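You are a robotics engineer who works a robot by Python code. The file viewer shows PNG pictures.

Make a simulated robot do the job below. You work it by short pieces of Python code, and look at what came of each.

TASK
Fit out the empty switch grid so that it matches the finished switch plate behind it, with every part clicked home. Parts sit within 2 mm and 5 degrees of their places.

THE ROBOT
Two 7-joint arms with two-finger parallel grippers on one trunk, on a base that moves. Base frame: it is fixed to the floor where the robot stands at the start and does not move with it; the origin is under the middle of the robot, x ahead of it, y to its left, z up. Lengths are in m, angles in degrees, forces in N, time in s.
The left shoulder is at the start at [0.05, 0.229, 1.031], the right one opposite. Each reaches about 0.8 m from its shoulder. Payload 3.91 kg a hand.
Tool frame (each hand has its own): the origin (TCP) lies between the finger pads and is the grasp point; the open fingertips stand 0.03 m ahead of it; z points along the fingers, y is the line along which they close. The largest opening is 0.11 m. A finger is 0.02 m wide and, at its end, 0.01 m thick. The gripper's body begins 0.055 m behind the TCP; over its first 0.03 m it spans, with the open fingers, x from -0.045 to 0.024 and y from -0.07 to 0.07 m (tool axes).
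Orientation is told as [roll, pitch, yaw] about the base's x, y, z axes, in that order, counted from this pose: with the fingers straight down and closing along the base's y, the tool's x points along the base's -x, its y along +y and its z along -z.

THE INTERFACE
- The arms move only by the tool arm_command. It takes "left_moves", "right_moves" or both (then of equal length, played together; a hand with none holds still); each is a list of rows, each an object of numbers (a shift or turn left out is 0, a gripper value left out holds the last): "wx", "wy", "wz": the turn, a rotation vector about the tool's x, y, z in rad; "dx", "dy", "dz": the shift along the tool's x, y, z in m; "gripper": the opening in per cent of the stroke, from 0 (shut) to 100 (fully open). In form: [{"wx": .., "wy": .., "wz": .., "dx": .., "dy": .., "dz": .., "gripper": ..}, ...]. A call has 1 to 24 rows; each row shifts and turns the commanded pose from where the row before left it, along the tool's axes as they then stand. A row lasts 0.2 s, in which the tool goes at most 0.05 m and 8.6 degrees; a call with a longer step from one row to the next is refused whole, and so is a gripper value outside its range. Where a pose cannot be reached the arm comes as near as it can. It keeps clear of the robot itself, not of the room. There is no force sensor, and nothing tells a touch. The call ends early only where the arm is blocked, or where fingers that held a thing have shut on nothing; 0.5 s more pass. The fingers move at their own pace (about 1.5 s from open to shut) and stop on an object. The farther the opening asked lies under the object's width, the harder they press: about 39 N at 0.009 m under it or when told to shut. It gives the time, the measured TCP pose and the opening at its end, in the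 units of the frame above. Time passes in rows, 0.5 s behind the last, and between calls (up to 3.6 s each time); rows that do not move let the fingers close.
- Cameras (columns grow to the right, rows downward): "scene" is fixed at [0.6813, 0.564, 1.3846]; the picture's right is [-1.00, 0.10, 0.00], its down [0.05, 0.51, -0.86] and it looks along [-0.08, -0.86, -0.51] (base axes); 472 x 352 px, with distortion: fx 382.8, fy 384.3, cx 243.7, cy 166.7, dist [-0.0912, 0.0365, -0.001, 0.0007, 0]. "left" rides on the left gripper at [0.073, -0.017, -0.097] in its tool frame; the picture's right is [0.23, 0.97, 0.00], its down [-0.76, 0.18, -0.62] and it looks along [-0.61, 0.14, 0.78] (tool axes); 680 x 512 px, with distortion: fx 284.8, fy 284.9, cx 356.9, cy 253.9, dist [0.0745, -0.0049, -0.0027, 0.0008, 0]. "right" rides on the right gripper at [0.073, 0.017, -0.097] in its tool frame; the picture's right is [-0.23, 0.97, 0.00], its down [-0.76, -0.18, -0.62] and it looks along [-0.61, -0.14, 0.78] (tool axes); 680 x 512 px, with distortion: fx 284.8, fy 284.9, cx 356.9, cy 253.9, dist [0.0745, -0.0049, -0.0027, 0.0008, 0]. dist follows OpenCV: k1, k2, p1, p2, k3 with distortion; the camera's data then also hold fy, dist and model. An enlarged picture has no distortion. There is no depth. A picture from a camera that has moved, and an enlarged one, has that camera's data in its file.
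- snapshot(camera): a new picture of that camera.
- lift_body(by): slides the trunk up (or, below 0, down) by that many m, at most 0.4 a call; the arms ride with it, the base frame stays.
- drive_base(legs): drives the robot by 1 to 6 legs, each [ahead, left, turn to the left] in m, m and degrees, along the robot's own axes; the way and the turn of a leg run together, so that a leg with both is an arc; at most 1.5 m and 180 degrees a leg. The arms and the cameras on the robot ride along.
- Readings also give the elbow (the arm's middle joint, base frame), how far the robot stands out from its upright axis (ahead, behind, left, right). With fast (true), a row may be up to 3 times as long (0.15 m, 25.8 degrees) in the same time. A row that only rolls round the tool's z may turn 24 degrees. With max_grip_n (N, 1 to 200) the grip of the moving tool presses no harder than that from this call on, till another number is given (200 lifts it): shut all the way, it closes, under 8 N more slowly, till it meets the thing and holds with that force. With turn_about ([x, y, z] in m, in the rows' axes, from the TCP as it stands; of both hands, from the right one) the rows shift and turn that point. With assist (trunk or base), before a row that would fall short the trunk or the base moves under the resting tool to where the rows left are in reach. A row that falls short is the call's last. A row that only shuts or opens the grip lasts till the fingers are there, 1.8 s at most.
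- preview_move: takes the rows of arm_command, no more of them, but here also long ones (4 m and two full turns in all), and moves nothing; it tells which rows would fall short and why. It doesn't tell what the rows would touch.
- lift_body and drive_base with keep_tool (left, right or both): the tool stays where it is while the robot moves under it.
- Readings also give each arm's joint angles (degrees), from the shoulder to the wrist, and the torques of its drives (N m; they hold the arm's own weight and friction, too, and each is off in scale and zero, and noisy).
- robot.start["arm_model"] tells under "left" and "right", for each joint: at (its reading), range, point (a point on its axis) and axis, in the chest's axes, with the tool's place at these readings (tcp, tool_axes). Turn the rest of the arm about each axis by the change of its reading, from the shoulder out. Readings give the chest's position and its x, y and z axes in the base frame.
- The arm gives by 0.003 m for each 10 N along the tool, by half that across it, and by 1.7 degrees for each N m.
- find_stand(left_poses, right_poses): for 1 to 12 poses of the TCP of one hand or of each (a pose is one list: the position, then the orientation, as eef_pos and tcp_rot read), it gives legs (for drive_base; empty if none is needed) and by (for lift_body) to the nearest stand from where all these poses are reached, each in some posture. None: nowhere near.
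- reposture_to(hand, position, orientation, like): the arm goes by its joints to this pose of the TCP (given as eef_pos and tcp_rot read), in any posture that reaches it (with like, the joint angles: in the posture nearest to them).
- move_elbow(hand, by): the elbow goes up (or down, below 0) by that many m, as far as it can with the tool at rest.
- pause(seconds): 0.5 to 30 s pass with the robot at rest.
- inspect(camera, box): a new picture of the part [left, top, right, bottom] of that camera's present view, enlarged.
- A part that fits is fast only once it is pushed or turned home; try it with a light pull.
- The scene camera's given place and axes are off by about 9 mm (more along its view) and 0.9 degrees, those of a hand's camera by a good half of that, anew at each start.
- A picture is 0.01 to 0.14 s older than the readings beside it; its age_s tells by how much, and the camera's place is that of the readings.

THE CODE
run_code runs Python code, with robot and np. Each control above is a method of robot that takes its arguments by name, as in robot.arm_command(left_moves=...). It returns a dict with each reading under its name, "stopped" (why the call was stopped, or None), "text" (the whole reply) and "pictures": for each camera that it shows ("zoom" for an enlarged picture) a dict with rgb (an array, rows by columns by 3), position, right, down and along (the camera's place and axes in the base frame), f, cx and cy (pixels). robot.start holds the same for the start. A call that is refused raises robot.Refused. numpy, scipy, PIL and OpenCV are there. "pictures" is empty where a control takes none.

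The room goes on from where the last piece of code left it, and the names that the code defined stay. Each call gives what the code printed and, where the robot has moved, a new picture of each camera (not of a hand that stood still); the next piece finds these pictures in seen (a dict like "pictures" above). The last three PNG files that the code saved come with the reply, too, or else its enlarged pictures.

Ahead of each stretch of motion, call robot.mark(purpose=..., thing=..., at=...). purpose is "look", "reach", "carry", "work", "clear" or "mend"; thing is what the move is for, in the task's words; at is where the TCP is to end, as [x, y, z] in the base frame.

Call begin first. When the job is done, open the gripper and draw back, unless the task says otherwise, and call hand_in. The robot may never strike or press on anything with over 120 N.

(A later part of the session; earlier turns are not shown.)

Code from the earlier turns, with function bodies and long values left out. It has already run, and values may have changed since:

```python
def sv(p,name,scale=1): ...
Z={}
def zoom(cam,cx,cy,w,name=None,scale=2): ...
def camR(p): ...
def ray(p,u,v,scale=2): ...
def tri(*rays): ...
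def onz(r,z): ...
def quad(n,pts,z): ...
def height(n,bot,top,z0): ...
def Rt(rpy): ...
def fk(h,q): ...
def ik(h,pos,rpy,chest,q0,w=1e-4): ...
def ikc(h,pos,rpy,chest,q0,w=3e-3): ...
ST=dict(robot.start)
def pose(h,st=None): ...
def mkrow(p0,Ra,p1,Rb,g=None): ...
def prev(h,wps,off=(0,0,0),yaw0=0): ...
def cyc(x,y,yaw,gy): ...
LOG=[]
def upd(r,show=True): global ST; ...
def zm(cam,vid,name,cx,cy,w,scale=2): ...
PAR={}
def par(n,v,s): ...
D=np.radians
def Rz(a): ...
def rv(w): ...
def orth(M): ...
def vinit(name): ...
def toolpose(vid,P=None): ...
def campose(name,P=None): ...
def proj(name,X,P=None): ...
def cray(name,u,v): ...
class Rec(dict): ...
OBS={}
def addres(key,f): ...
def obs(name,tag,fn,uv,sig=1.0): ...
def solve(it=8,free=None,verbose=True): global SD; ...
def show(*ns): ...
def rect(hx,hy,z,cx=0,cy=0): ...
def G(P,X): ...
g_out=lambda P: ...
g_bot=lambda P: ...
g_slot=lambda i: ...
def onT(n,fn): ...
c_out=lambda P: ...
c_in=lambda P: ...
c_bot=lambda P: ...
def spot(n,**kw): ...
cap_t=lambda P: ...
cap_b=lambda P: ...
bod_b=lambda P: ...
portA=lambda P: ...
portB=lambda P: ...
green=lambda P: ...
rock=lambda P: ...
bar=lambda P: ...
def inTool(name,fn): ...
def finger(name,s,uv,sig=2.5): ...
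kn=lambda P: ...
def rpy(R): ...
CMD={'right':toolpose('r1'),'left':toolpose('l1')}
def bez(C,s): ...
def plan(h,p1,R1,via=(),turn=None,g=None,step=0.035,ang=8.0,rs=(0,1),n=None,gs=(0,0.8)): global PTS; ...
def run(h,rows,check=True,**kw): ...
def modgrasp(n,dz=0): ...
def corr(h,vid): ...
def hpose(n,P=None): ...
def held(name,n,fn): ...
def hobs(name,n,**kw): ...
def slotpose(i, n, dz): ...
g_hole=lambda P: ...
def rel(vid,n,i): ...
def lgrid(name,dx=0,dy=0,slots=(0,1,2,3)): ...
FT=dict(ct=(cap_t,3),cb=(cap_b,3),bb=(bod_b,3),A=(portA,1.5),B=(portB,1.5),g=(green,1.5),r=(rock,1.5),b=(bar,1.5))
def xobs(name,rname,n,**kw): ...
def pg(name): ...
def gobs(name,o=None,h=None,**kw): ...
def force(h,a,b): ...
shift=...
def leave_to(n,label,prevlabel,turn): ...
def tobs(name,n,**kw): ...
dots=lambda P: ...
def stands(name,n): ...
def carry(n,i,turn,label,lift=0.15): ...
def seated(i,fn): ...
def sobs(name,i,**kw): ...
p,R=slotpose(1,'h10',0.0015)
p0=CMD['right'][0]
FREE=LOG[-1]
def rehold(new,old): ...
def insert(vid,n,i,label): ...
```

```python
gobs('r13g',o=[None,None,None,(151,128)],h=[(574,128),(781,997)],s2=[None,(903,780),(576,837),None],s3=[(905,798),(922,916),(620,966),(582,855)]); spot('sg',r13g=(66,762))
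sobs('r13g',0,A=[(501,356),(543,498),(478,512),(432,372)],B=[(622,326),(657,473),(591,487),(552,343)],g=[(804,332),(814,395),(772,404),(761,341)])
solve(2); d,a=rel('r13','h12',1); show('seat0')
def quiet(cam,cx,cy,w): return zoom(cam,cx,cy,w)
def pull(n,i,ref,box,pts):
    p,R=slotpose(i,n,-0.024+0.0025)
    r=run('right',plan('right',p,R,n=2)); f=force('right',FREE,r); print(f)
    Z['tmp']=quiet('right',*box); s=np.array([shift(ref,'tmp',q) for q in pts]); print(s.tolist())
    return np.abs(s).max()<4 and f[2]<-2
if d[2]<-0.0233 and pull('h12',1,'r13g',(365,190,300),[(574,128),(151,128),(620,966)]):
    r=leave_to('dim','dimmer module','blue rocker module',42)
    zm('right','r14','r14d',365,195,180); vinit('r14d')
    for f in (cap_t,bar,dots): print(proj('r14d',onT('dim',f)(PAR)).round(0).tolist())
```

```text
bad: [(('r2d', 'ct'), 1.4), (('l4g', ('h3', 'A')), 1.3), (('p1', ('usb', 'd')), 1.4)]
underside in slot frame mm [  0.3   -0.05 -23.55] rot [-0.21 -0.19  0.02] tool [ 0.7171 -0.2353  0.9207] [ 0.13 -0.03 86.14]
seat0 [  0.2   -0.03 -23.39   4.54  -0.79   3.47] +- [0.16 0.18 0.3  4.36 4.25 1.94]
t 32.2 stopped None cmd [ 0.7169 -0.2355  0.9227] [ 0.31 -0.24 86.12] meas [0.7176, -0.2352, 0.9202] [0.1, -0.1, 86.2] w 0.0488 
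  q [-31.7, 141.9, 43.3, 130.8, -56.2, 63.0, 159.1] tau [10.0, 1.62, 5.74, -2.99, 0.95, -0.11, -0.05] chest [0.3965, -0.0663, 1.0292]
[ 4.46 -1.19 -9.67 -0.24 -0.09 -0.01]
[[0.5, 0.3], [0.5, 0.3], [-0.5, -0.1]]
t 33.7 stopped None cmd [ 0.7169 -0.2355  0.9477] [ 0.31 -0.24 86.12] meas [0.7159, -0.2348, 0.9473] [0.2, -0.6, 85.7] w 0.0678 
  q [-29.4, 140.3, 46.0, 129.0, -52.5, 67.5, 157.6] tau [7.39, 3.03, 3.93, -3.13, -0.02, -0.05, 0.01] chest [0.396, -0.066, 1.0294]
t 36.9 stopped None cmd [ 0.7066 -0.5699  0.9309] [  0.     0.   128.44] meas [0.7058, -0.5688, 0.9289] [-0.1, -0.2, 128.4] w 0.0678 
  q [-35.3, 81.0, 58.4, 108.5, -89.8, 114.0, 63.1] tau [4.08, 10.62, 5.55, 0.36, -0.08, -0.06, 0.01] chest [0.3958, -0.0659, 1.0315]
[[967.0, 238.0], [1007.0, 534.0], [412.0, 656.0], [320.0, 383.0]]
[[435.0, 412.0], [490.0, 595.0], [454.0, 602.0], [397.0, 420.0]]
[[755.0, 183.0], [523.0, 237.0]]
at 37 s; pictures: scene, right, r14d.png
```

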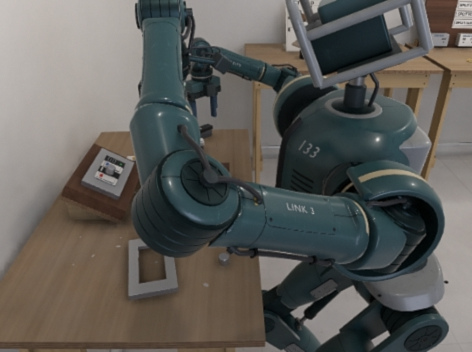

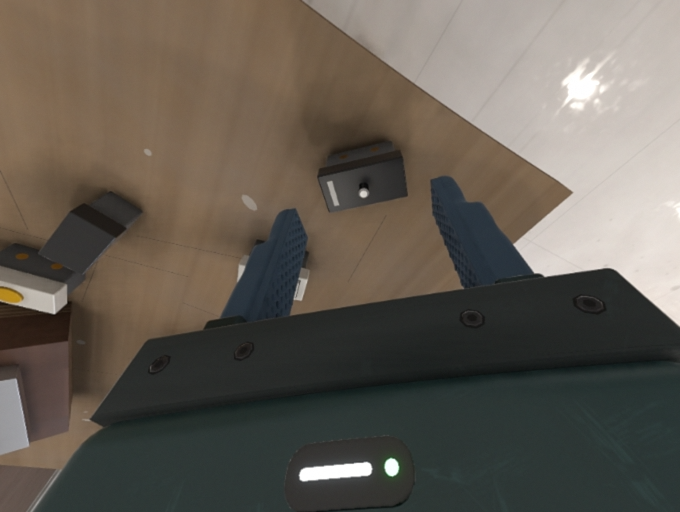

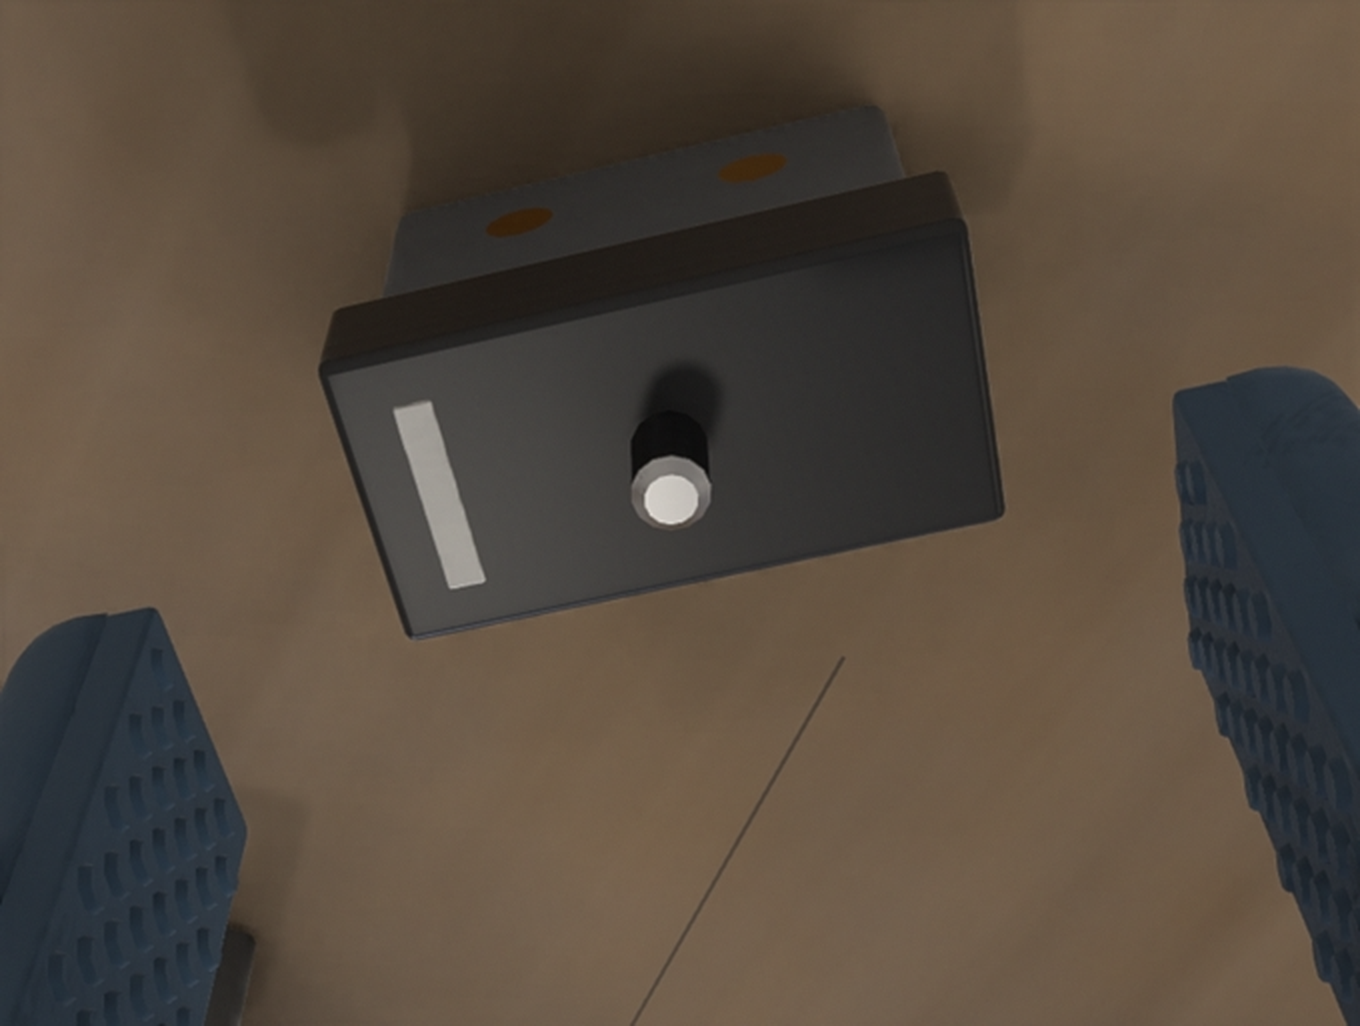

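```python
par('fs',[.008],.004); shaft=lambda P:np.array([[0,0,P['md'][2]+P['fs'][0]]]); FT['s']=(shaft,1.0)
tobs('r14d','dim',ct=[(966,217),(1006,516),(410,641),(317,367)],b=[(431,401),(486,582),(449,590),(393,409)],cb=[(946,169),None,None,(335,310)],d=[(752,167),(519,222)],s=[(671,499)])
tobs('r1m','dim',s=[(255,539)]); obs('p1','shaft',onT('dim',shaft),[(390,92)],2)
solve(3); show('dim','fs'); corr('right','r14'); print(CMD['right'][0])
p,R=modgrasp('dim',-0.009)
r=run('right',plan('right',p,R,step=0.015)+[dict(gripper=34)])
zm('right','r15','r15d',365,205,180);
```

```text
bad: [(('r2d', 'ct'), 1.3), (('l4g', ('h3', 'A')), 1.3), (('p1', ('usb', 'd')), 1.4)]
dim [ 706.7  -570.15  673.67] +- [0.27 0.33 2.23]
fs [8.81] +- [0.15]
[ 0.7058 -0.5685  0.9299]
t 38.6 stopped None cmd [ 0.7067 -0.5701  0.8969] [  0.    0.  128.6] meas [0.7054, -0.569, 0.8984] [-0.1, -0.1, 128.3] w 0.0485 
  q [-36.7, 78.5, 55.3, 109.8, -92.7, 110.0, 62.3] tau [4.54, 10.43, 6.02, 0.62, -0.02, 0.02, 0.01] chest [0.3958, -0.0659, 1.0315]
at 39 s; pictures: scene, right, r15d.png
```

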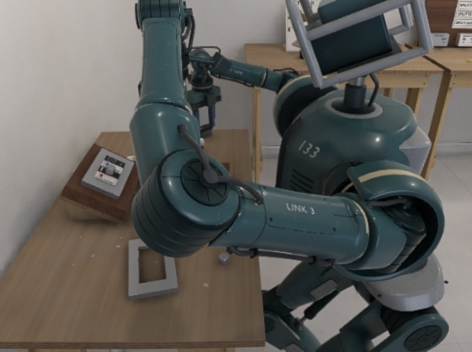

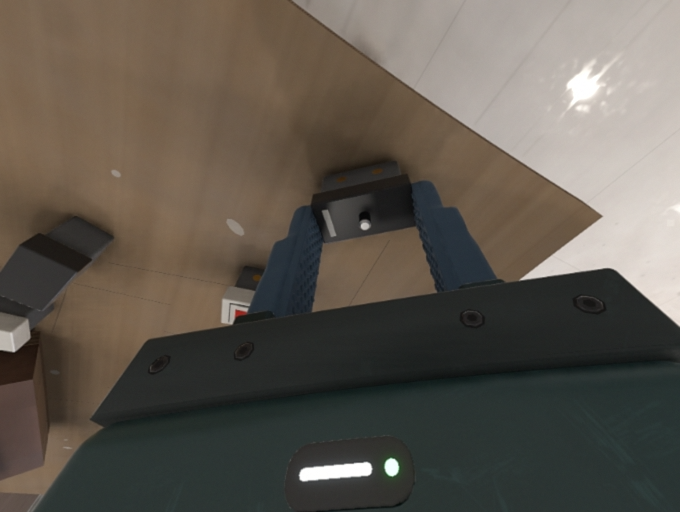

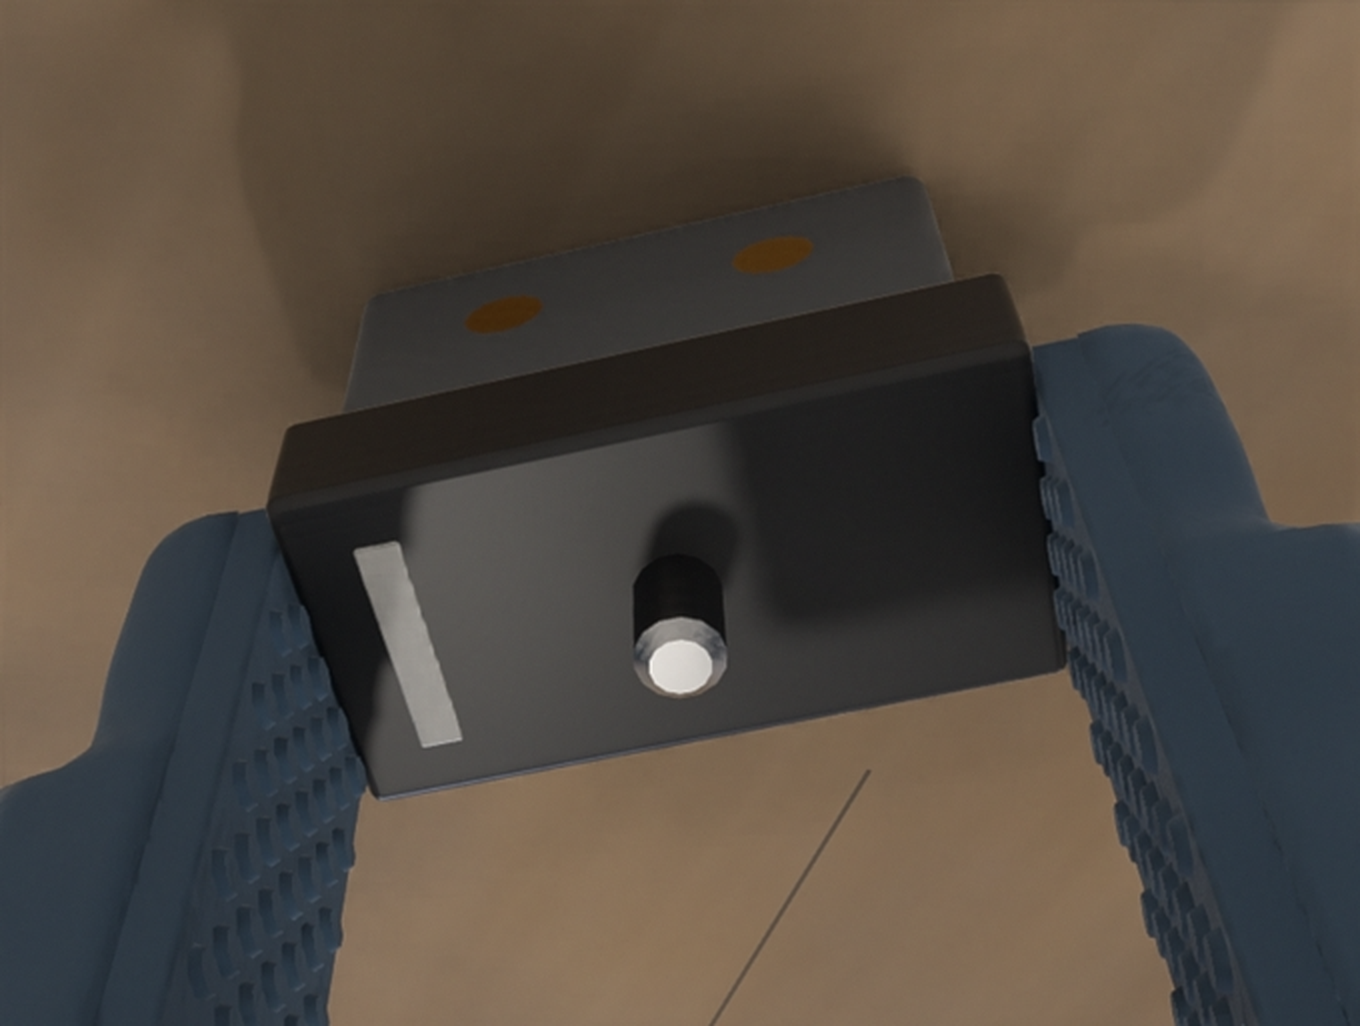

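```python
xobs('r15d','r15d','h15',ct=[(1030,343),(1068,670),(376,803),(265,505)],b=[(398,541),(463,740),(423,748),(353,549)],cb=[(1000,271),None,None,(287,427)],bb=[(917,174),None,None,(369,298)],d=[(772,255),(504,314)],s=[(680,666)])
stands('r15d','h15'); solve(2); show('h15')
def precarry(n,i,turn,lift=0.15):
    p,R=slotpose(i,n,0.016); p0=CMD['right'][0]
    rows=plan('right',p,R,via=[p0+[0,0,lift],p+[0,0,0.06]],turn=turn,rs=(0.05,0.93),ang=8.3,step=0.03)
    t=robot.preview_move(right_moves=rows+[dict(dz=0.016)]*3)['text']; print(t); return 'every row' in t
if precarry('h15',2,-42):
    r=carry('h15',2,-42,'dimmer module')
    zm('right','r16','r16g',365,160,300); vinit('r16g')
```

```text
bad: [(('r2d', 'ct'), 1.3), (('l4g', ('h3', 'A')), 1.3), (('p1', ('usb', 'd')), 1.5)]
h15 [ 1.07 -0.05 57.94  1.71  1.3  -1.42] +- [0.2  0.09 0.38 2.39 3.38 2.54]
every row is in reach
[[  0.7067  -0.569    0.9111 128.5984]
 [  0.7071  -0.5594   0.9379 126.0217]
 [  0.7077  -0.5413   0.9598 122.6132]
 [  0.7084  -0.5181   0.9762 119.4251]
 [  0.7093  -0.4921   0.9881 116.4748]
 [  0.7102  -0.4649   0.9966 113.7066]
 [  0.7111  -0.4369   1.0024 111.06  ]
 [  0.712   -0.4086   1.006  108.4824]
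 [  0.713   -0.3801   1.0077 105.9267]
 [  0.7139  -0.3516   1.0077 103.3459]
 [  0.7148  -0.3231   1.006  100.6856]
 [  0.7158  -0.2947   1.0025  97.8713]
 [  0.7167  -0.2668   0.9968  94.7797]
 [  0.7176  -0.2396   0.988   91.1538]
 [  0.7184  -0.2156   0.973   86.2114]
 [  0.7186  -0.21     0.9602  86.0071]]
t 40.2 stopped None cmd [ 0.7186 -0.21    0.9602] [ 0.1  -0.07 86.01] meas [0.7069, -0.5094, 0.9788] [-0.2, -0.2, 118.2] w 0.0484 
  q [-56.6, 88.8, 84.4, 113.7, -78.4, 115.4, 86.7] tau [5.55, 6.86, 5.31, -0.65, 0.08, 0.02, 0.04] chest [0.3959, -0.066, 1.0313]
at 40 s; pictures: scene, right, r16g.png
```

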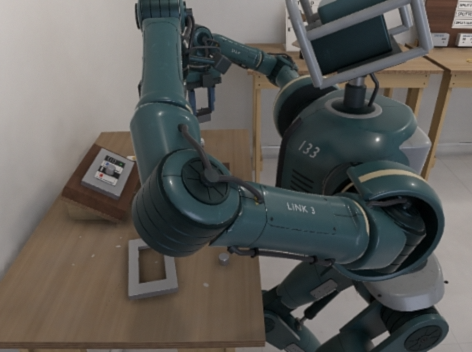

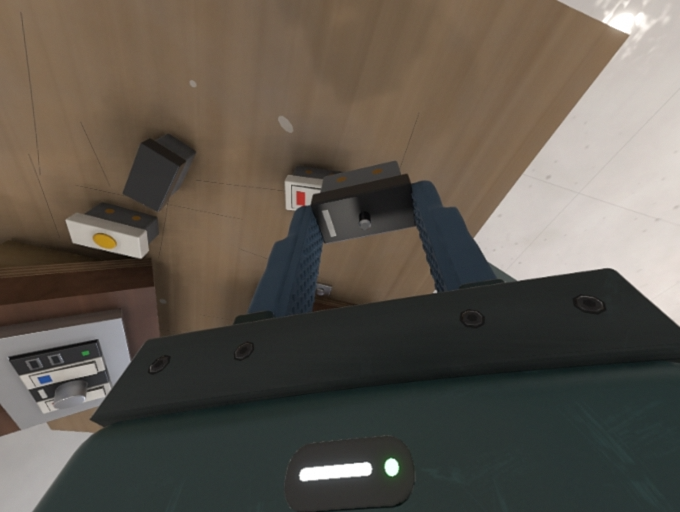

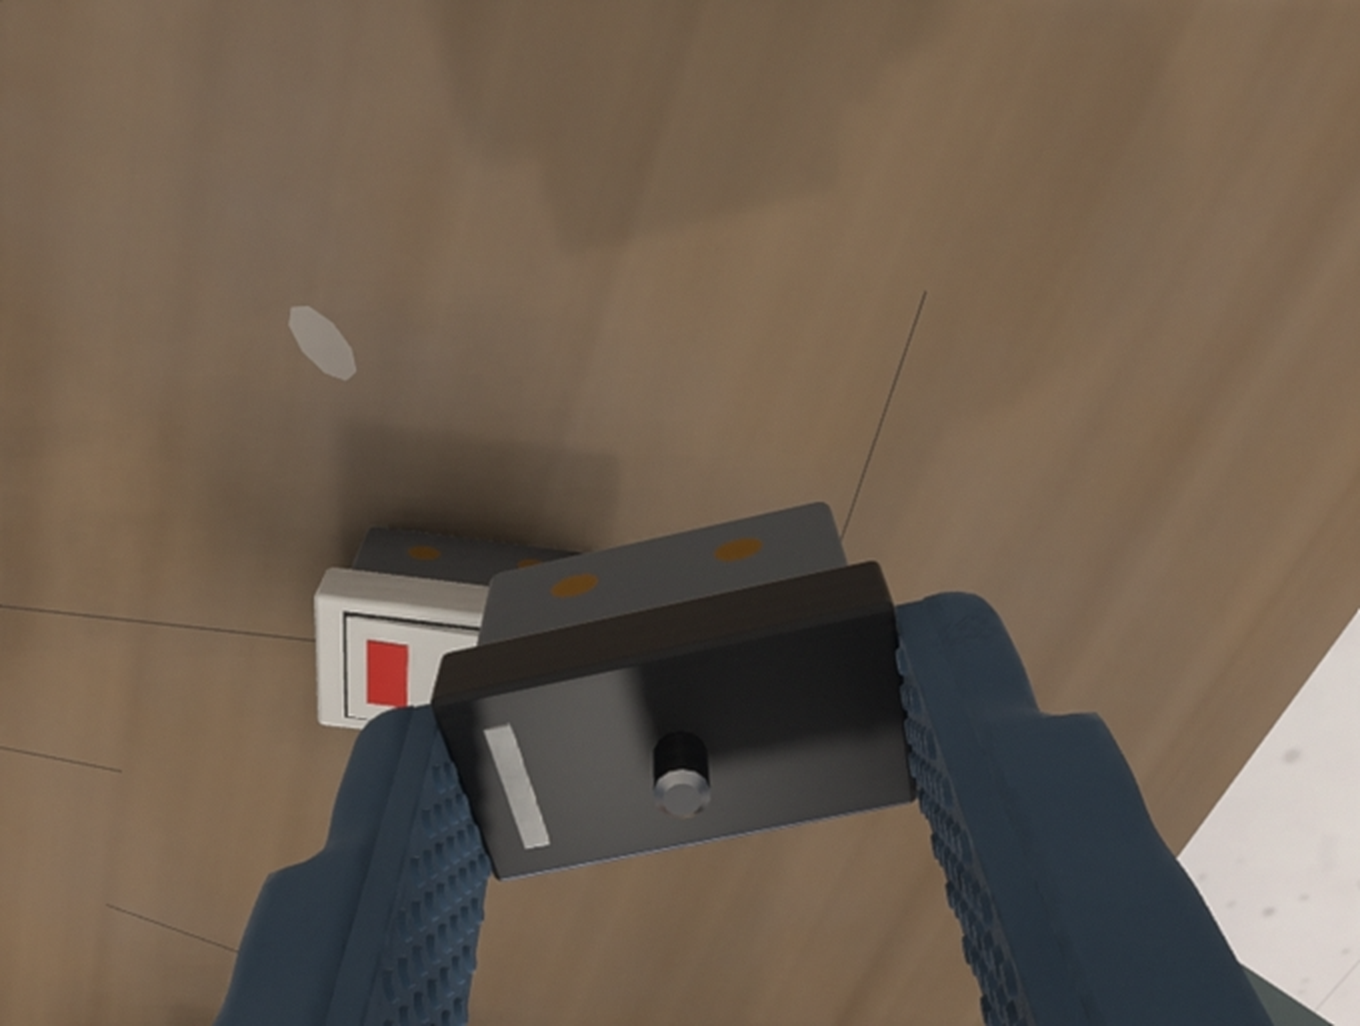

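```python
print(r['text'])
corr('right','r16')
p,R=slotpose(2,'h15',0.016); p0=CMD['right'][0]
rows=plan('right',p,R,via=[p0+[0,0.06,0.02],p+[0,0,0.06]],rs=(0,0.93),ang=8.3,step=0.03)
print(robot.preview_move(right_moves=rows+[dict(dz=0.016)]*3)['text'])
```

```text
time_s: 40.2
left_eef_pos: [0.7445, -0.0129, 1.1104]
left_tcp_rot: [0.0, 0.0, -0.3]
left_gripper_width: 0.1099
left_joint angles: [116.0, 21.1, -69.5, 96.1, -59.9, 114.6, -93.8]
left_joint torques: [11.75, -0.22, 5.06, -3.0, 0.06, 0.13, 0.11]
left_elbow: [0.7112, 0.2559, 1.1689]
right_eef_pos: [0.7069, -0.5094, 0.9788]
right_tcp_rot: [-0.2, -0.2, 118.2]
right_gripper_width: 0.0484
right_joint angles: [-56.6, 88.8, 84.4, 113.7, -78.4, 115.4, 86.7]
right_joint torques: [5.55, 6.86, 5.31, -0.65, 0.08, 0.02, 0.04]
right_elbow: [0.4543, -0.6082, 1.0355]
right hand out of reach, approached as far as the arm can: row 5 (row 5: joint 1, 6 at its end (1 is at the shoulder); short by 0.019 m and 2.0 degrees)
right joints allow a turn about the tool's z of: [80.0, -250.0]
trunk travel left (down, up): [-0.251, 0.252]
robot x, y, heading: [0.395, -0.0686, -0.1]
stands out: [0.394, 0.295, 0.388, 0.597]
chest position: [0.3959, -0.066, 1.0313]
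chest axes: [[1.0, -0.006, 0.0], [0.006, 1.0, 0.0002], [0.0, -0.0002, 1.0]]
every row is in reach
at 40 s; pictures: scene
```

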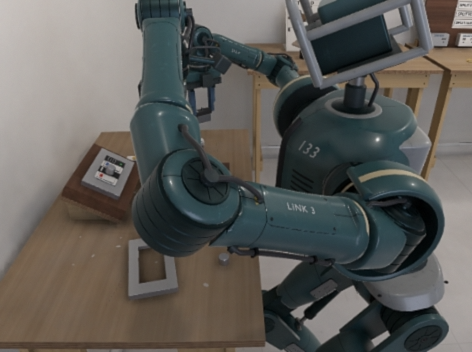

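```python
robot.mark(purpose='mend',thing='dimmer module (arm at a joint limit)',at=CMD['right'][0].round(4).tolist())
r=upd(robot.move_elbow(hand='right',by=0.11),False); print(r['right_joint angles'],r['right_elbow'],r['right_eef_pos'],r['right_tcp_rot'],r['stopped'])
pm,Rm=pose('right'); CMD['right']=((CMD['right'][0]+pm)/2,orth(CMD['right'][1]+Rm))
_run=run
def run(h,rows,check=True,**kw):
    r=_run(h,rows,check,**kw)
    if 'out of reach' in r['text'] or r['stopped']:
        CMD[h]=pose(h); raise RuntimeError([l for l in r['text'].splitlines() if 'reach' in l or 'stop' in l or 'block' in l])
    return r
p,R=slotpose(2,'h15',0.016); p0=CMD['right'][0]
rows=plan('right',p,R,via=[p0+[0,0.06,0.02],p+[0,0,0.06]],rs=(0,0.93),ang=8.3,step=0.03)
robot.mark(purpose='carry',thing='dimmer module to the switch grid',at=slotpose(2,'h15',-0.024)[0].round(4).tolist())
r=run('right',rows)
zm('right','r17','r17g',365,150,320); vinit('r17g')
```

```text
[-56.5, 88.8, 84.3, 113.7, -78.5, 115.4, 86.6] [0.4543, -0.6082, 1.0355] [0.707, -0.5092, 0.9789] [-0.2, -0.2, 118.3] None
t 43.6 stopped None cmd [ 0.7186 -0.21    0.9602] [ 0.1  -0.07 86.01] meas [0.7183, -0.2102, 0.9585] [-0.1, 0.2, 86.2] w 0.0484 
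  q [-46.8, 137.4, 68.5, 126.6, -59.5, 80.5, 168.7] tau [9.1, 1.97, 4.98, -2.52, 0.06, -0.01, -0.02] chest [0.3958, -0.0659, 1.0315]
at 44 s; pictures: scene, right, r17g.png
```

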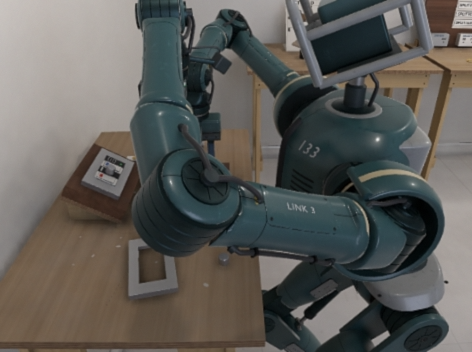

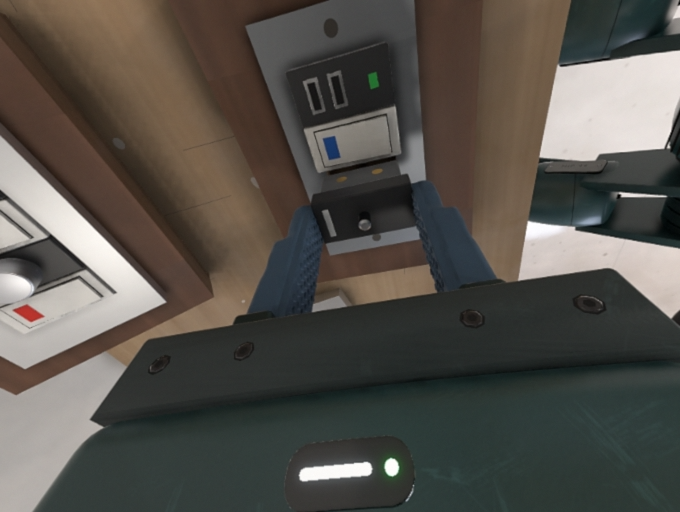

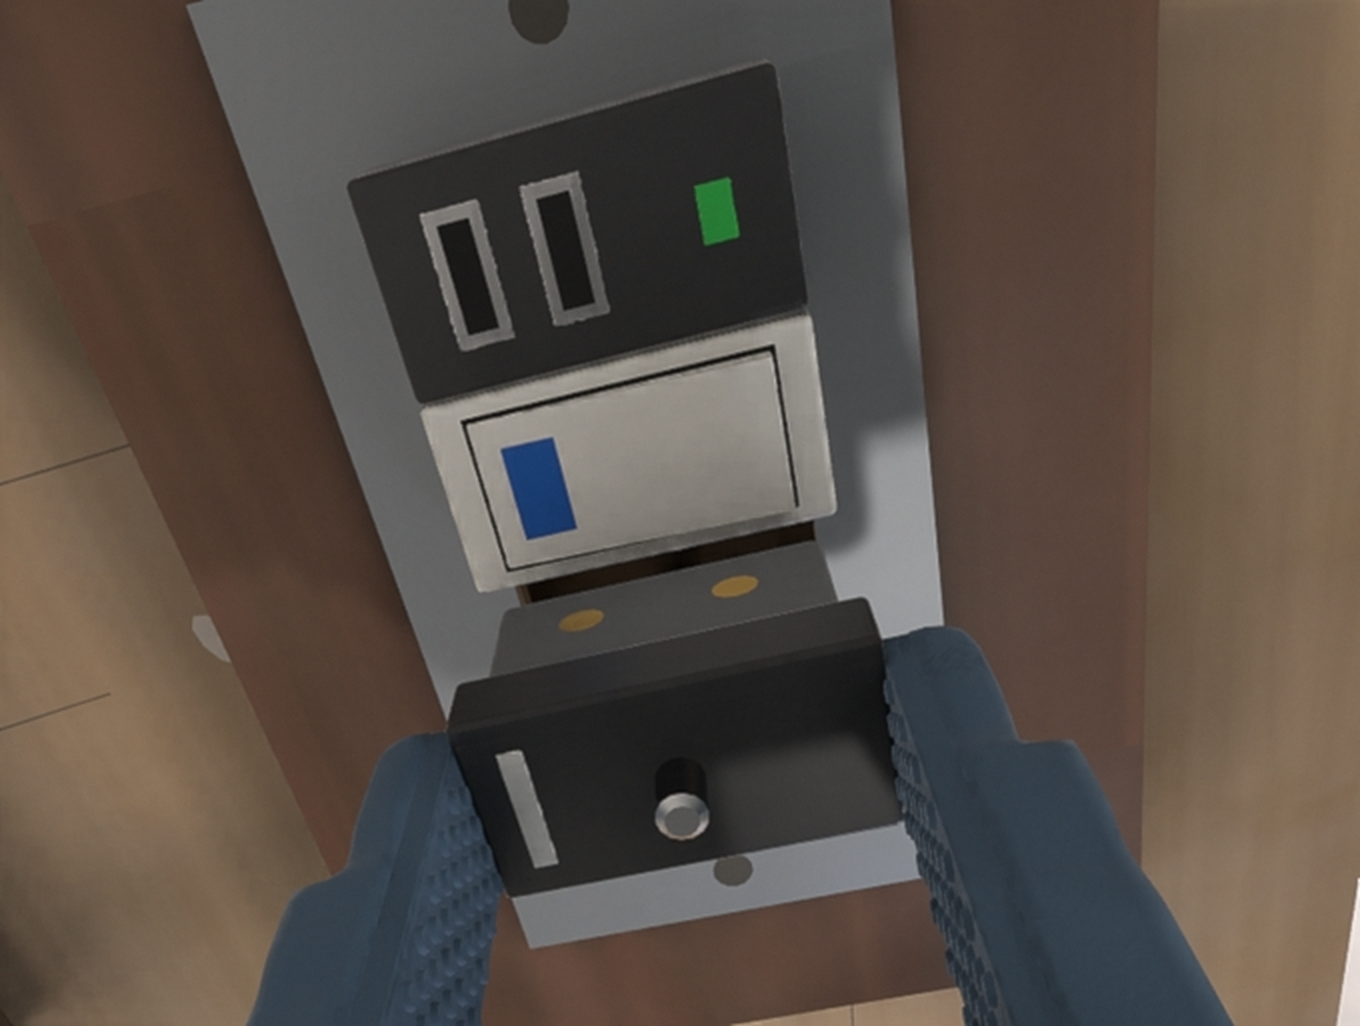

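```python
rehold('h17','h15')
gobs('r17g',o=[None,None,(531,948),(186,5)],h=[None,(733,871)]); spot('sg',r17g=(111,693))
sobs('r17g',0,A=[(477,200),(514,338),(460,351),(418,215)],B=[(578,171),(609,312),(555,325),(519,186)],g=[(730,177),(740,237),(704,246),(694,186)])
sobs('r17g',1,r=[(775,344),(799,507),(505,571),(460,421)])
xobs('r17g','r17g','h17',b=[(521,750),(559,863),(536,868),(496,755)],d=[(734,586),(581,620)],s=[(681,821)],cb=[(867,596),None,None,(457,685)])
solve(2); show('seat0','seat1','h17'); rel('r17','h17',2)
def mouth(vid,n,i):
    global FREE
    corr('right',vid); p,R=slotpose(i,n,0.002); p0=CMD['right'][0]
    rows=plan('right',p,R,via=[[p[0],p[1],p0[2]-.003]],n=3)
    print(robot.preview_move(right_moves=rows+[dict(dz=0.008)]*4)['text'])
    r=run('right',rows); FREE=LOG[-1]
mouth('r17','h17',2)
zm('right','r18','r18g',365,150,320); vinit('r18g'); zm('left','l18','l18g',110,60,220);
```

```text
bad: [(('r2d', 'ct'), 1.3), (('l4g', ('h3', 'A')), 1.3), (('p1', ('usb', 'd')), 1.5)]
seat0 [  0.21   0.   -23.46   4.31  -0.86   3.4 ] +- [0.15 0.18 0.27 4.35 4.17 1.74]
seat1 [  0.17  -0.13 -23.39   0.32   0.64  -2.21] +- [0.2  0.25 0.67 4.88 4.86 3.96]
h17 [ 1.19 -0.09 57.99  1.44  4.77 -2.32] +- [0.19 0.1  0.26 3.04 4.71 2.85]
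underside in slot frame mm [ 0.09 -0.91 14.89] rot [-0.49 -0.21  0.26] tool [ 0.7183 -0.2104  0.9591] [-0.13  0.22 86.21]
every row is in reach
t 44.6 stopped None cmd [ 0.7185 -0.21    0.9462] [ 0.08 -0.27 85.95] meas [0.7182, -0.2095, 0.9478] [-0.1, -0.3, 85.7] w 0.0484 
  q [-47.7, 137.4, 67.1, 127.6, -61.1, 78.3, 169.8] tau [9.53, 1.96, 4.93, -2.62, 0.11, 0.08, -0.04] chest [0.3959, -0.0659, 1.0315]
at 45 s; pictures: scene, right, r18g.png, l18g.png
```

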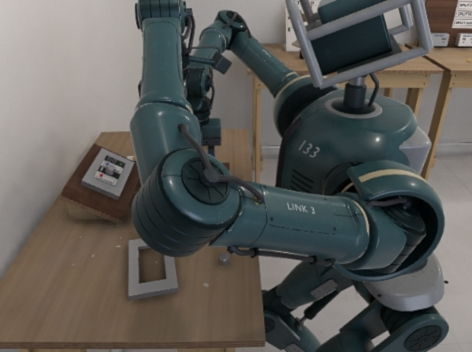

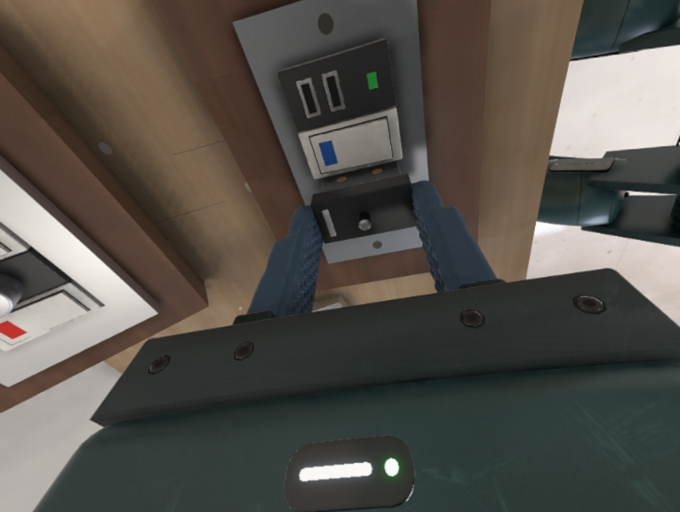

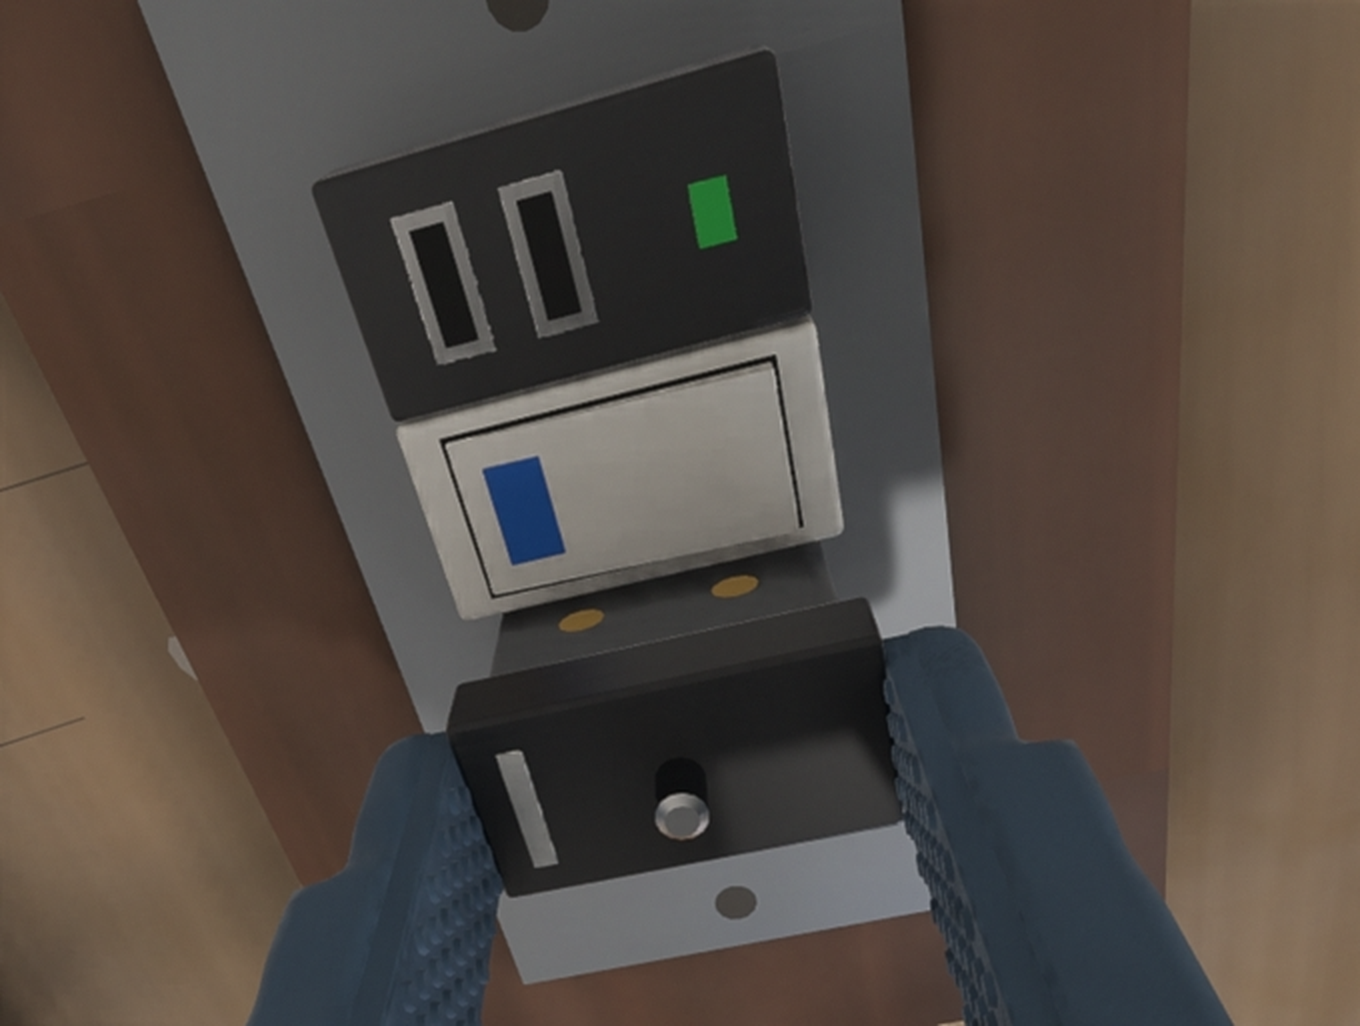

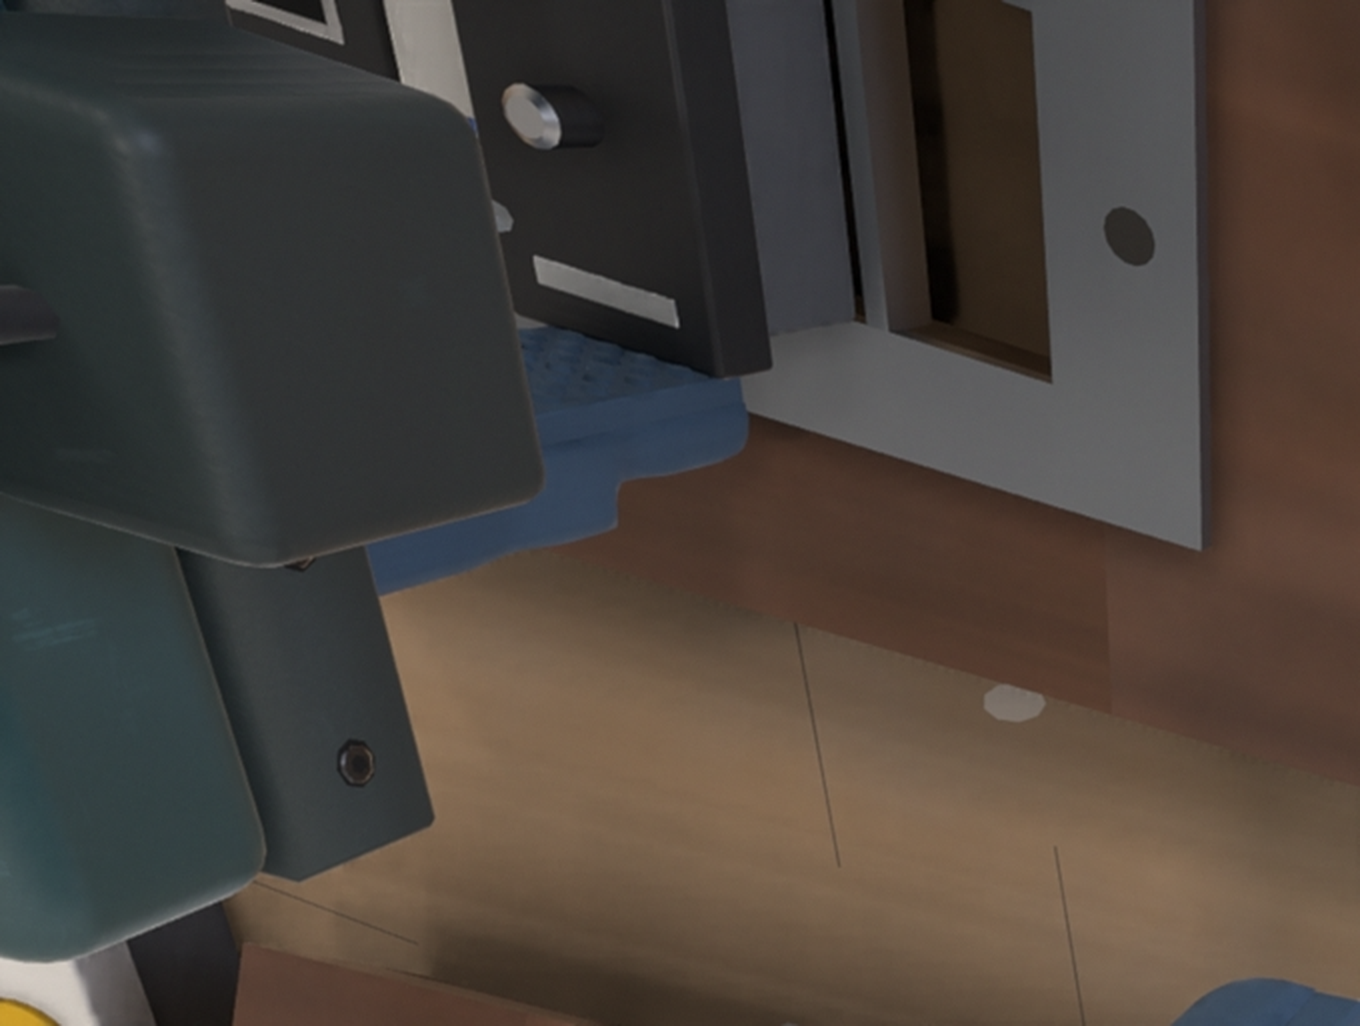

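```python
gobs('r18g',o=[None,None,(526,984),None],h=[None,(735,902)]); spot('sg',r18g=(85,717))
sobs('r18g',0,A=[(452,201),(495,350),(437,365),(390,218)],B=[(561,170),(598,322),(539,338),(498,187)],g=[(726,174),(738,239),(699,249),(687,184)])
sobs('r18g',1,r=[(776,354),(804,527),(491,598),(439,440)])
lgrid('l18g',slots=(3,)); spot('se',l18g=(839,867)); spot('sg',l18g=(1055,847))
xobs('l18g','r18g','h17',b=[(533,255),(675,299),(680,328),(538,284)],s=[(522,114)],cb=[None,None,(773,369),None],bb=[None,None,(857,321),None])
solve(2); d,a=rel('r18','h17',2)
if np.abs(d[:2]).max()<0.001:
    insert('r18','h17',2,'dimmer module')
    zm('right','r19','r19g',365,165,340); vinit('r19g')
```

```text
bad: [(('r2d', 'ct'), 1.3), (('l4g', ('h3', 'A')), 1.4), (('p1', ('usb', 'd')), 1.5), (('l18g', ('h17', 's')), 1.5)]
underside in slot frame mm [-0.2   0.84  3.  ] rot [ 0.3  -0.2  -0.02] tool [ 0.7182 -0.2093  0.9472] [-0.11 -0.31 85.72]
t 45.6 stopped None cmd [ 0.7186 -0.2099  0.9381] [ 0.09 -0.02 85.74] meas [0.7186, -0.2098, 0.9399] [0.6, -0.3, 85.7] w 0.0484 
  q [-48.4, 137.4, 66.1, 127.8, -61.8, 77.4, 169.6] tau [8.69, 2.37, 4.67, -2.77, -0.07, 0.0, -0.01] chest [0.3959, -0.0659, 1.0315]
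[-1.16 -0.6   2.25  0.06 -0.02  0.02]
t 47.0 stopped None cmd [ 0.7186 -0.2099  0.9141] [ 0.09 -0.02 85.74] meas [0.7184, -0.2101, 0.9204] [0.1, -0.2, 85.8] w 0.0484 
  q [-49.7, 138.0, 63.8, 129.1, -64.9, 74.6, 170.7] tau [5.3, 3.32, 1.34, -0.67, -0.24, -0.51, 0.04] chest [0.3957, -0.0655, 1.032]
[-1.65 -2.78 18.    0.03  0.14  0.04]
at 47 s; pictures: scene, right, r19g.png
```

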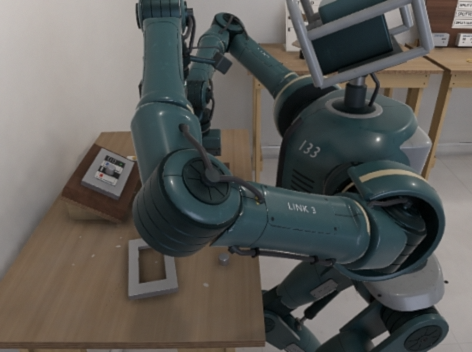

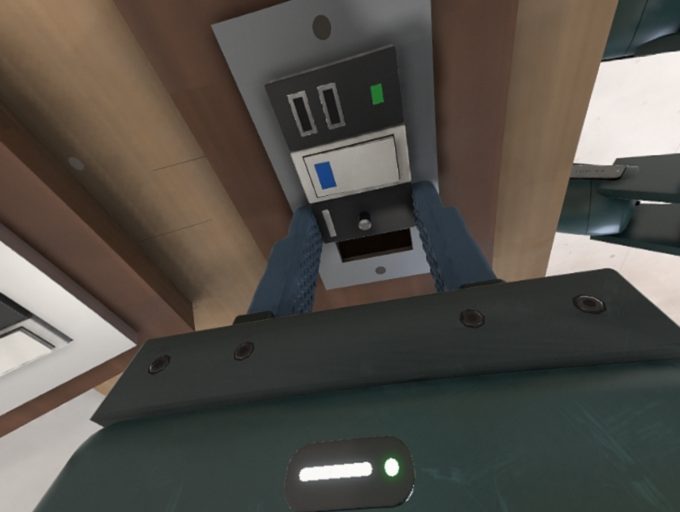

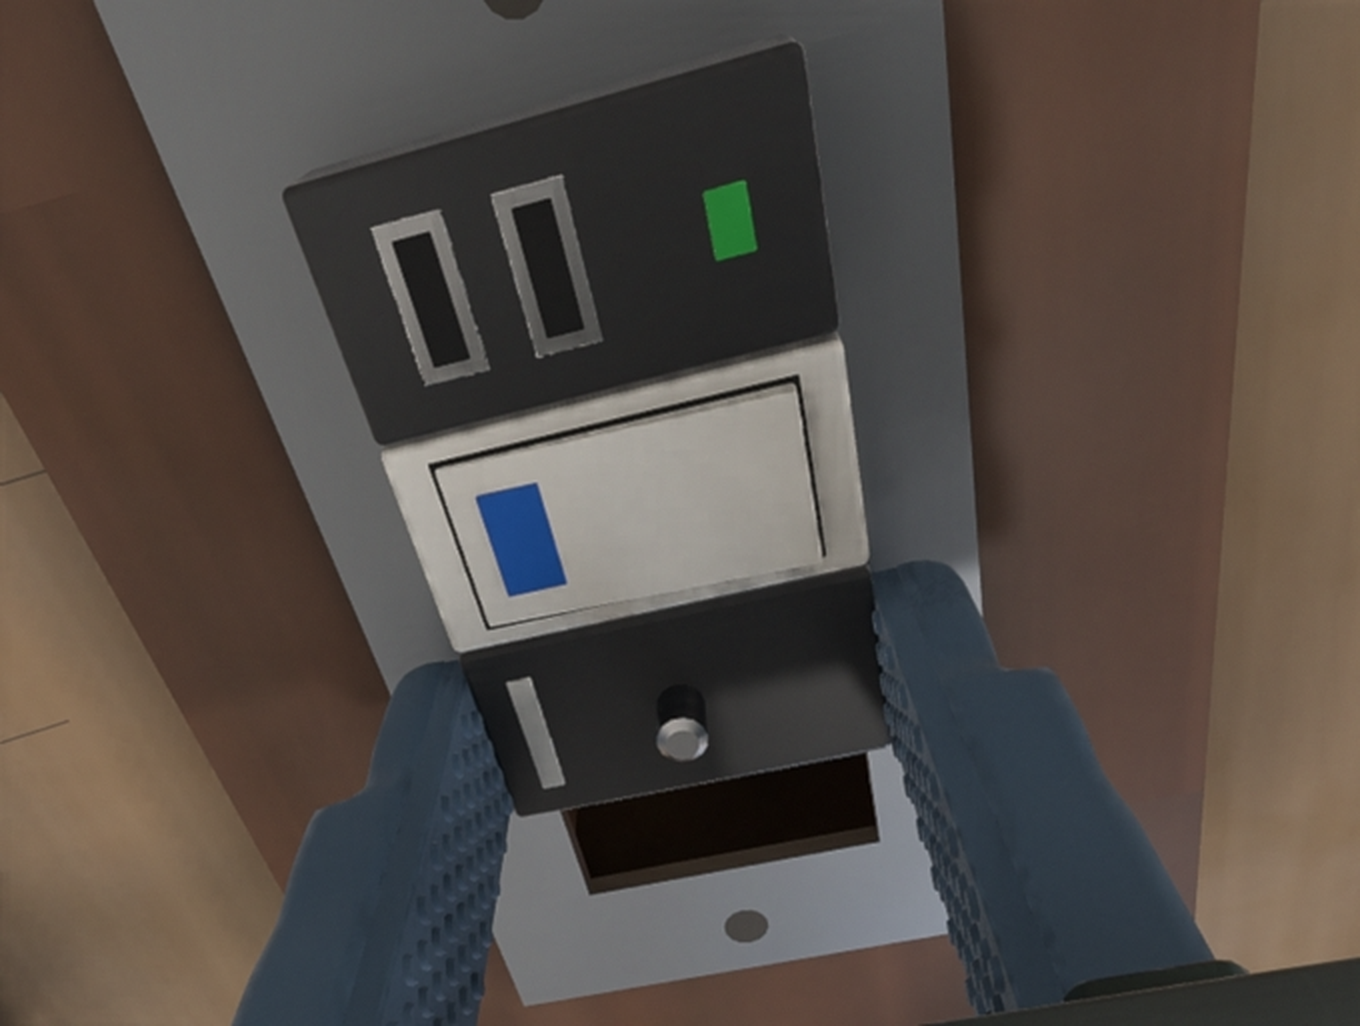

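```python
gobs('r19g',o=[None,None,(525,1006),None],h=[None,(746,926)],s3=[None,(880,841),(590,894),None]); spot('sg',r19g=(69,721))
sobs('r19g',0,A=[(440,210),(490,370),(425,386),(371,228)],B=[(562,175),(603,341),(536,358),(490,194)],g=[(746,179),(758,251),(716,262),(702,191)])
sobs('r19g',1,r=[(800,375),(827,557),(486,630),(428,464)])
solve(2); d,a=rel('r19','h17',2)
if d[2]<-0.0231: print('holds',pull('h17',2,'r19g',(365,165,340),[(730,220),(371,228),(746,926)]))
for by in [0,-0.03,-0.06]:
  for z in [0.96,0.914]:
    q,e,el=ikc('right',np.array([0.7203,-0.1845,z]),[0,0,86],np.array([0.396,-0.066,1.031+by]),np.array(ST['right_joint angles'])); print(by,z,q.round(1),round(e,4))
p,R=CMD['right']; rows=[]
for w in [(0.72,-0.23,0.96,86),(0.7345,-0.4,0.97,95),(0.7345,-0.469,0.897,98),(0.7345,-0.43,0.98,96),(0.72,-0.2,0.98,86),(0.7203,-0.1845,0.96,86),(0.7203,-0.1845,0.935,86),(0.7203,-0.1845,0.913,86)]:
    p1,R1=np.array(w[:3]),Rt([0,0,w[3]]); rows.append(mkrow(p,R,p1,R1)); p,R=p1,R1
print(robot.preview_move(right_moves=rows)['text'])
print(robot.preview_move(right_moves=rows+[dict(wz=D(2))]*5)['text'])
```

```text
bad: [(('r2d', 'ct'), 1.3), (('l4g', ('h3', 'A')), 1.4), (('p1', ('usb', 'd')), 1.5), (('l18g', ('h17', 's')), 1.5)]
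underside in slot frame mm [  0.23   0.03 -23.55] rot [0.17 0.05 0.05] tool [ 0.7189 -0.21    0.9206] [ 0.14 -0.18 85.8 ]
t 47.7 stopped None cmd [ 0.7186 -0.2099  0.9226] [ 0.09 -0.01 85.74] meas [0.7186, -0.2102, 0.9205] [0.5, -0.3, 85.8] w 0.0484 
  q [-49.4, 138.0, 63.7, 129.1, -64.4, 74.6, 170.5] tau [11.06, 0.84, 6.02, -3.15, 0.28, 0.4, -0.03] chest [0.3958, -0.0664, 1.0309]
[ 0.98  2.02 -6.51 -0.09 -0.04  0.02]
[[1.1, 0.6], [0.9, 0.3], [-0.2, -0.2]]
holds True
0 0.96 [-37.  146.5  58.  124.7 -52.1  70.5 165.8] 0.0001
0 0.914 [-43.6 146.8  56.6 127.7 -60.5  65.8 170.6] 0.0001
-0.03 0.96 [-33.6 146.3  59.1 121.9 -47.6  74.3 163.1] 0.0001
-0.03 0.914 [-39.  146.6  57.4 125.9 -54.8  68.7 167.3] 0.0001
-0.06 0.96 [-30.6 146.5  60.3 118.6 -43.8  78.3 160.8] 0.0001
-0.06 0.914 [-35.3 146.4  58.5 123.4 -49.9  72.2 164.5] 0.0001
every row is in reach
right hand would fall short: row 12, 13 (row 12: joint 2, 7 at its end (1 is at the shoulder); short by 0.003 m and 4.0 degrees; another posture of the arm reaches the last pose; with assist the robot looks for a place from which the rows are in reach)
at 48 s; pictures: scene, 139_zoom.png
```

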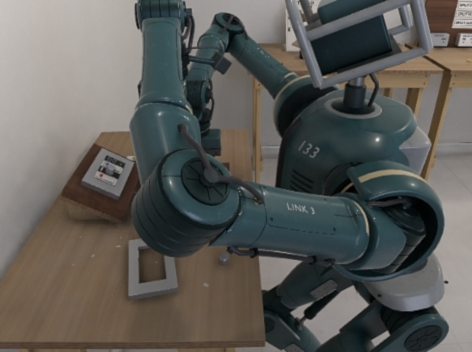

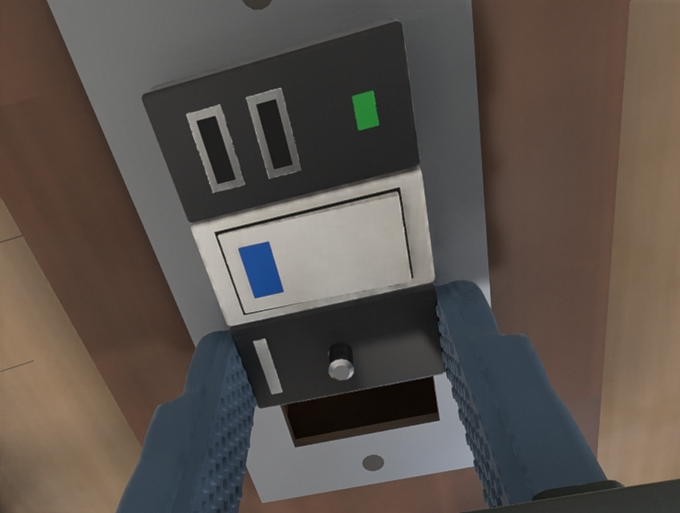

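```python
r=leave_to('red','red rocker module','dimmer module',12)
zm('right','r20','r20r',365,195,180); vinit('r20r')
for f in (rock,dots): print(proj('r20r',onT('red',f)(PAR)).round(0).tolist())
```

```text
t 49.1 stopped None cmd [ 0.7186 -0.2099  0.9476] [ 0.09 -0.01 85.74] meas [0.7181, -0.2096, 0.9485] [0.5, -0.4, 85.8] w 0.0677 
  q [-46.1, 137.8, 65.5, 127.3, -59.8, 77.6, 168.6] tau [8.54, 1.72, 4.83, -2.72, 0.03, 0.08, -0.02] chest [0.3953, -0.0663, 1.0312]
t 51.7 stopped None cmd [ 0.7344 -0.4693  0.9308] [ 0.    0.   97.86] meas [0.7354, -0.4694, 0.9311] [0.4, -0.1, 98.2] w 0.0677 
  q [-37.5, 94.3, 53.3, 117.3, -79.3, 102.6, 113.1] tau [6.35, 8.75, 5.93, -0.39, 0.0, 0.08, 0.06] chest [0.3954, -0.0663, 1.0304]
[[925.0, 284.0], [959.0, 524.0], [474.0, 623.0], [405.0, 398.0]]
[[769.0, 186.0], [538.0, 238.0]]
at 52 s; pictures: scene, right, r20r.png
```

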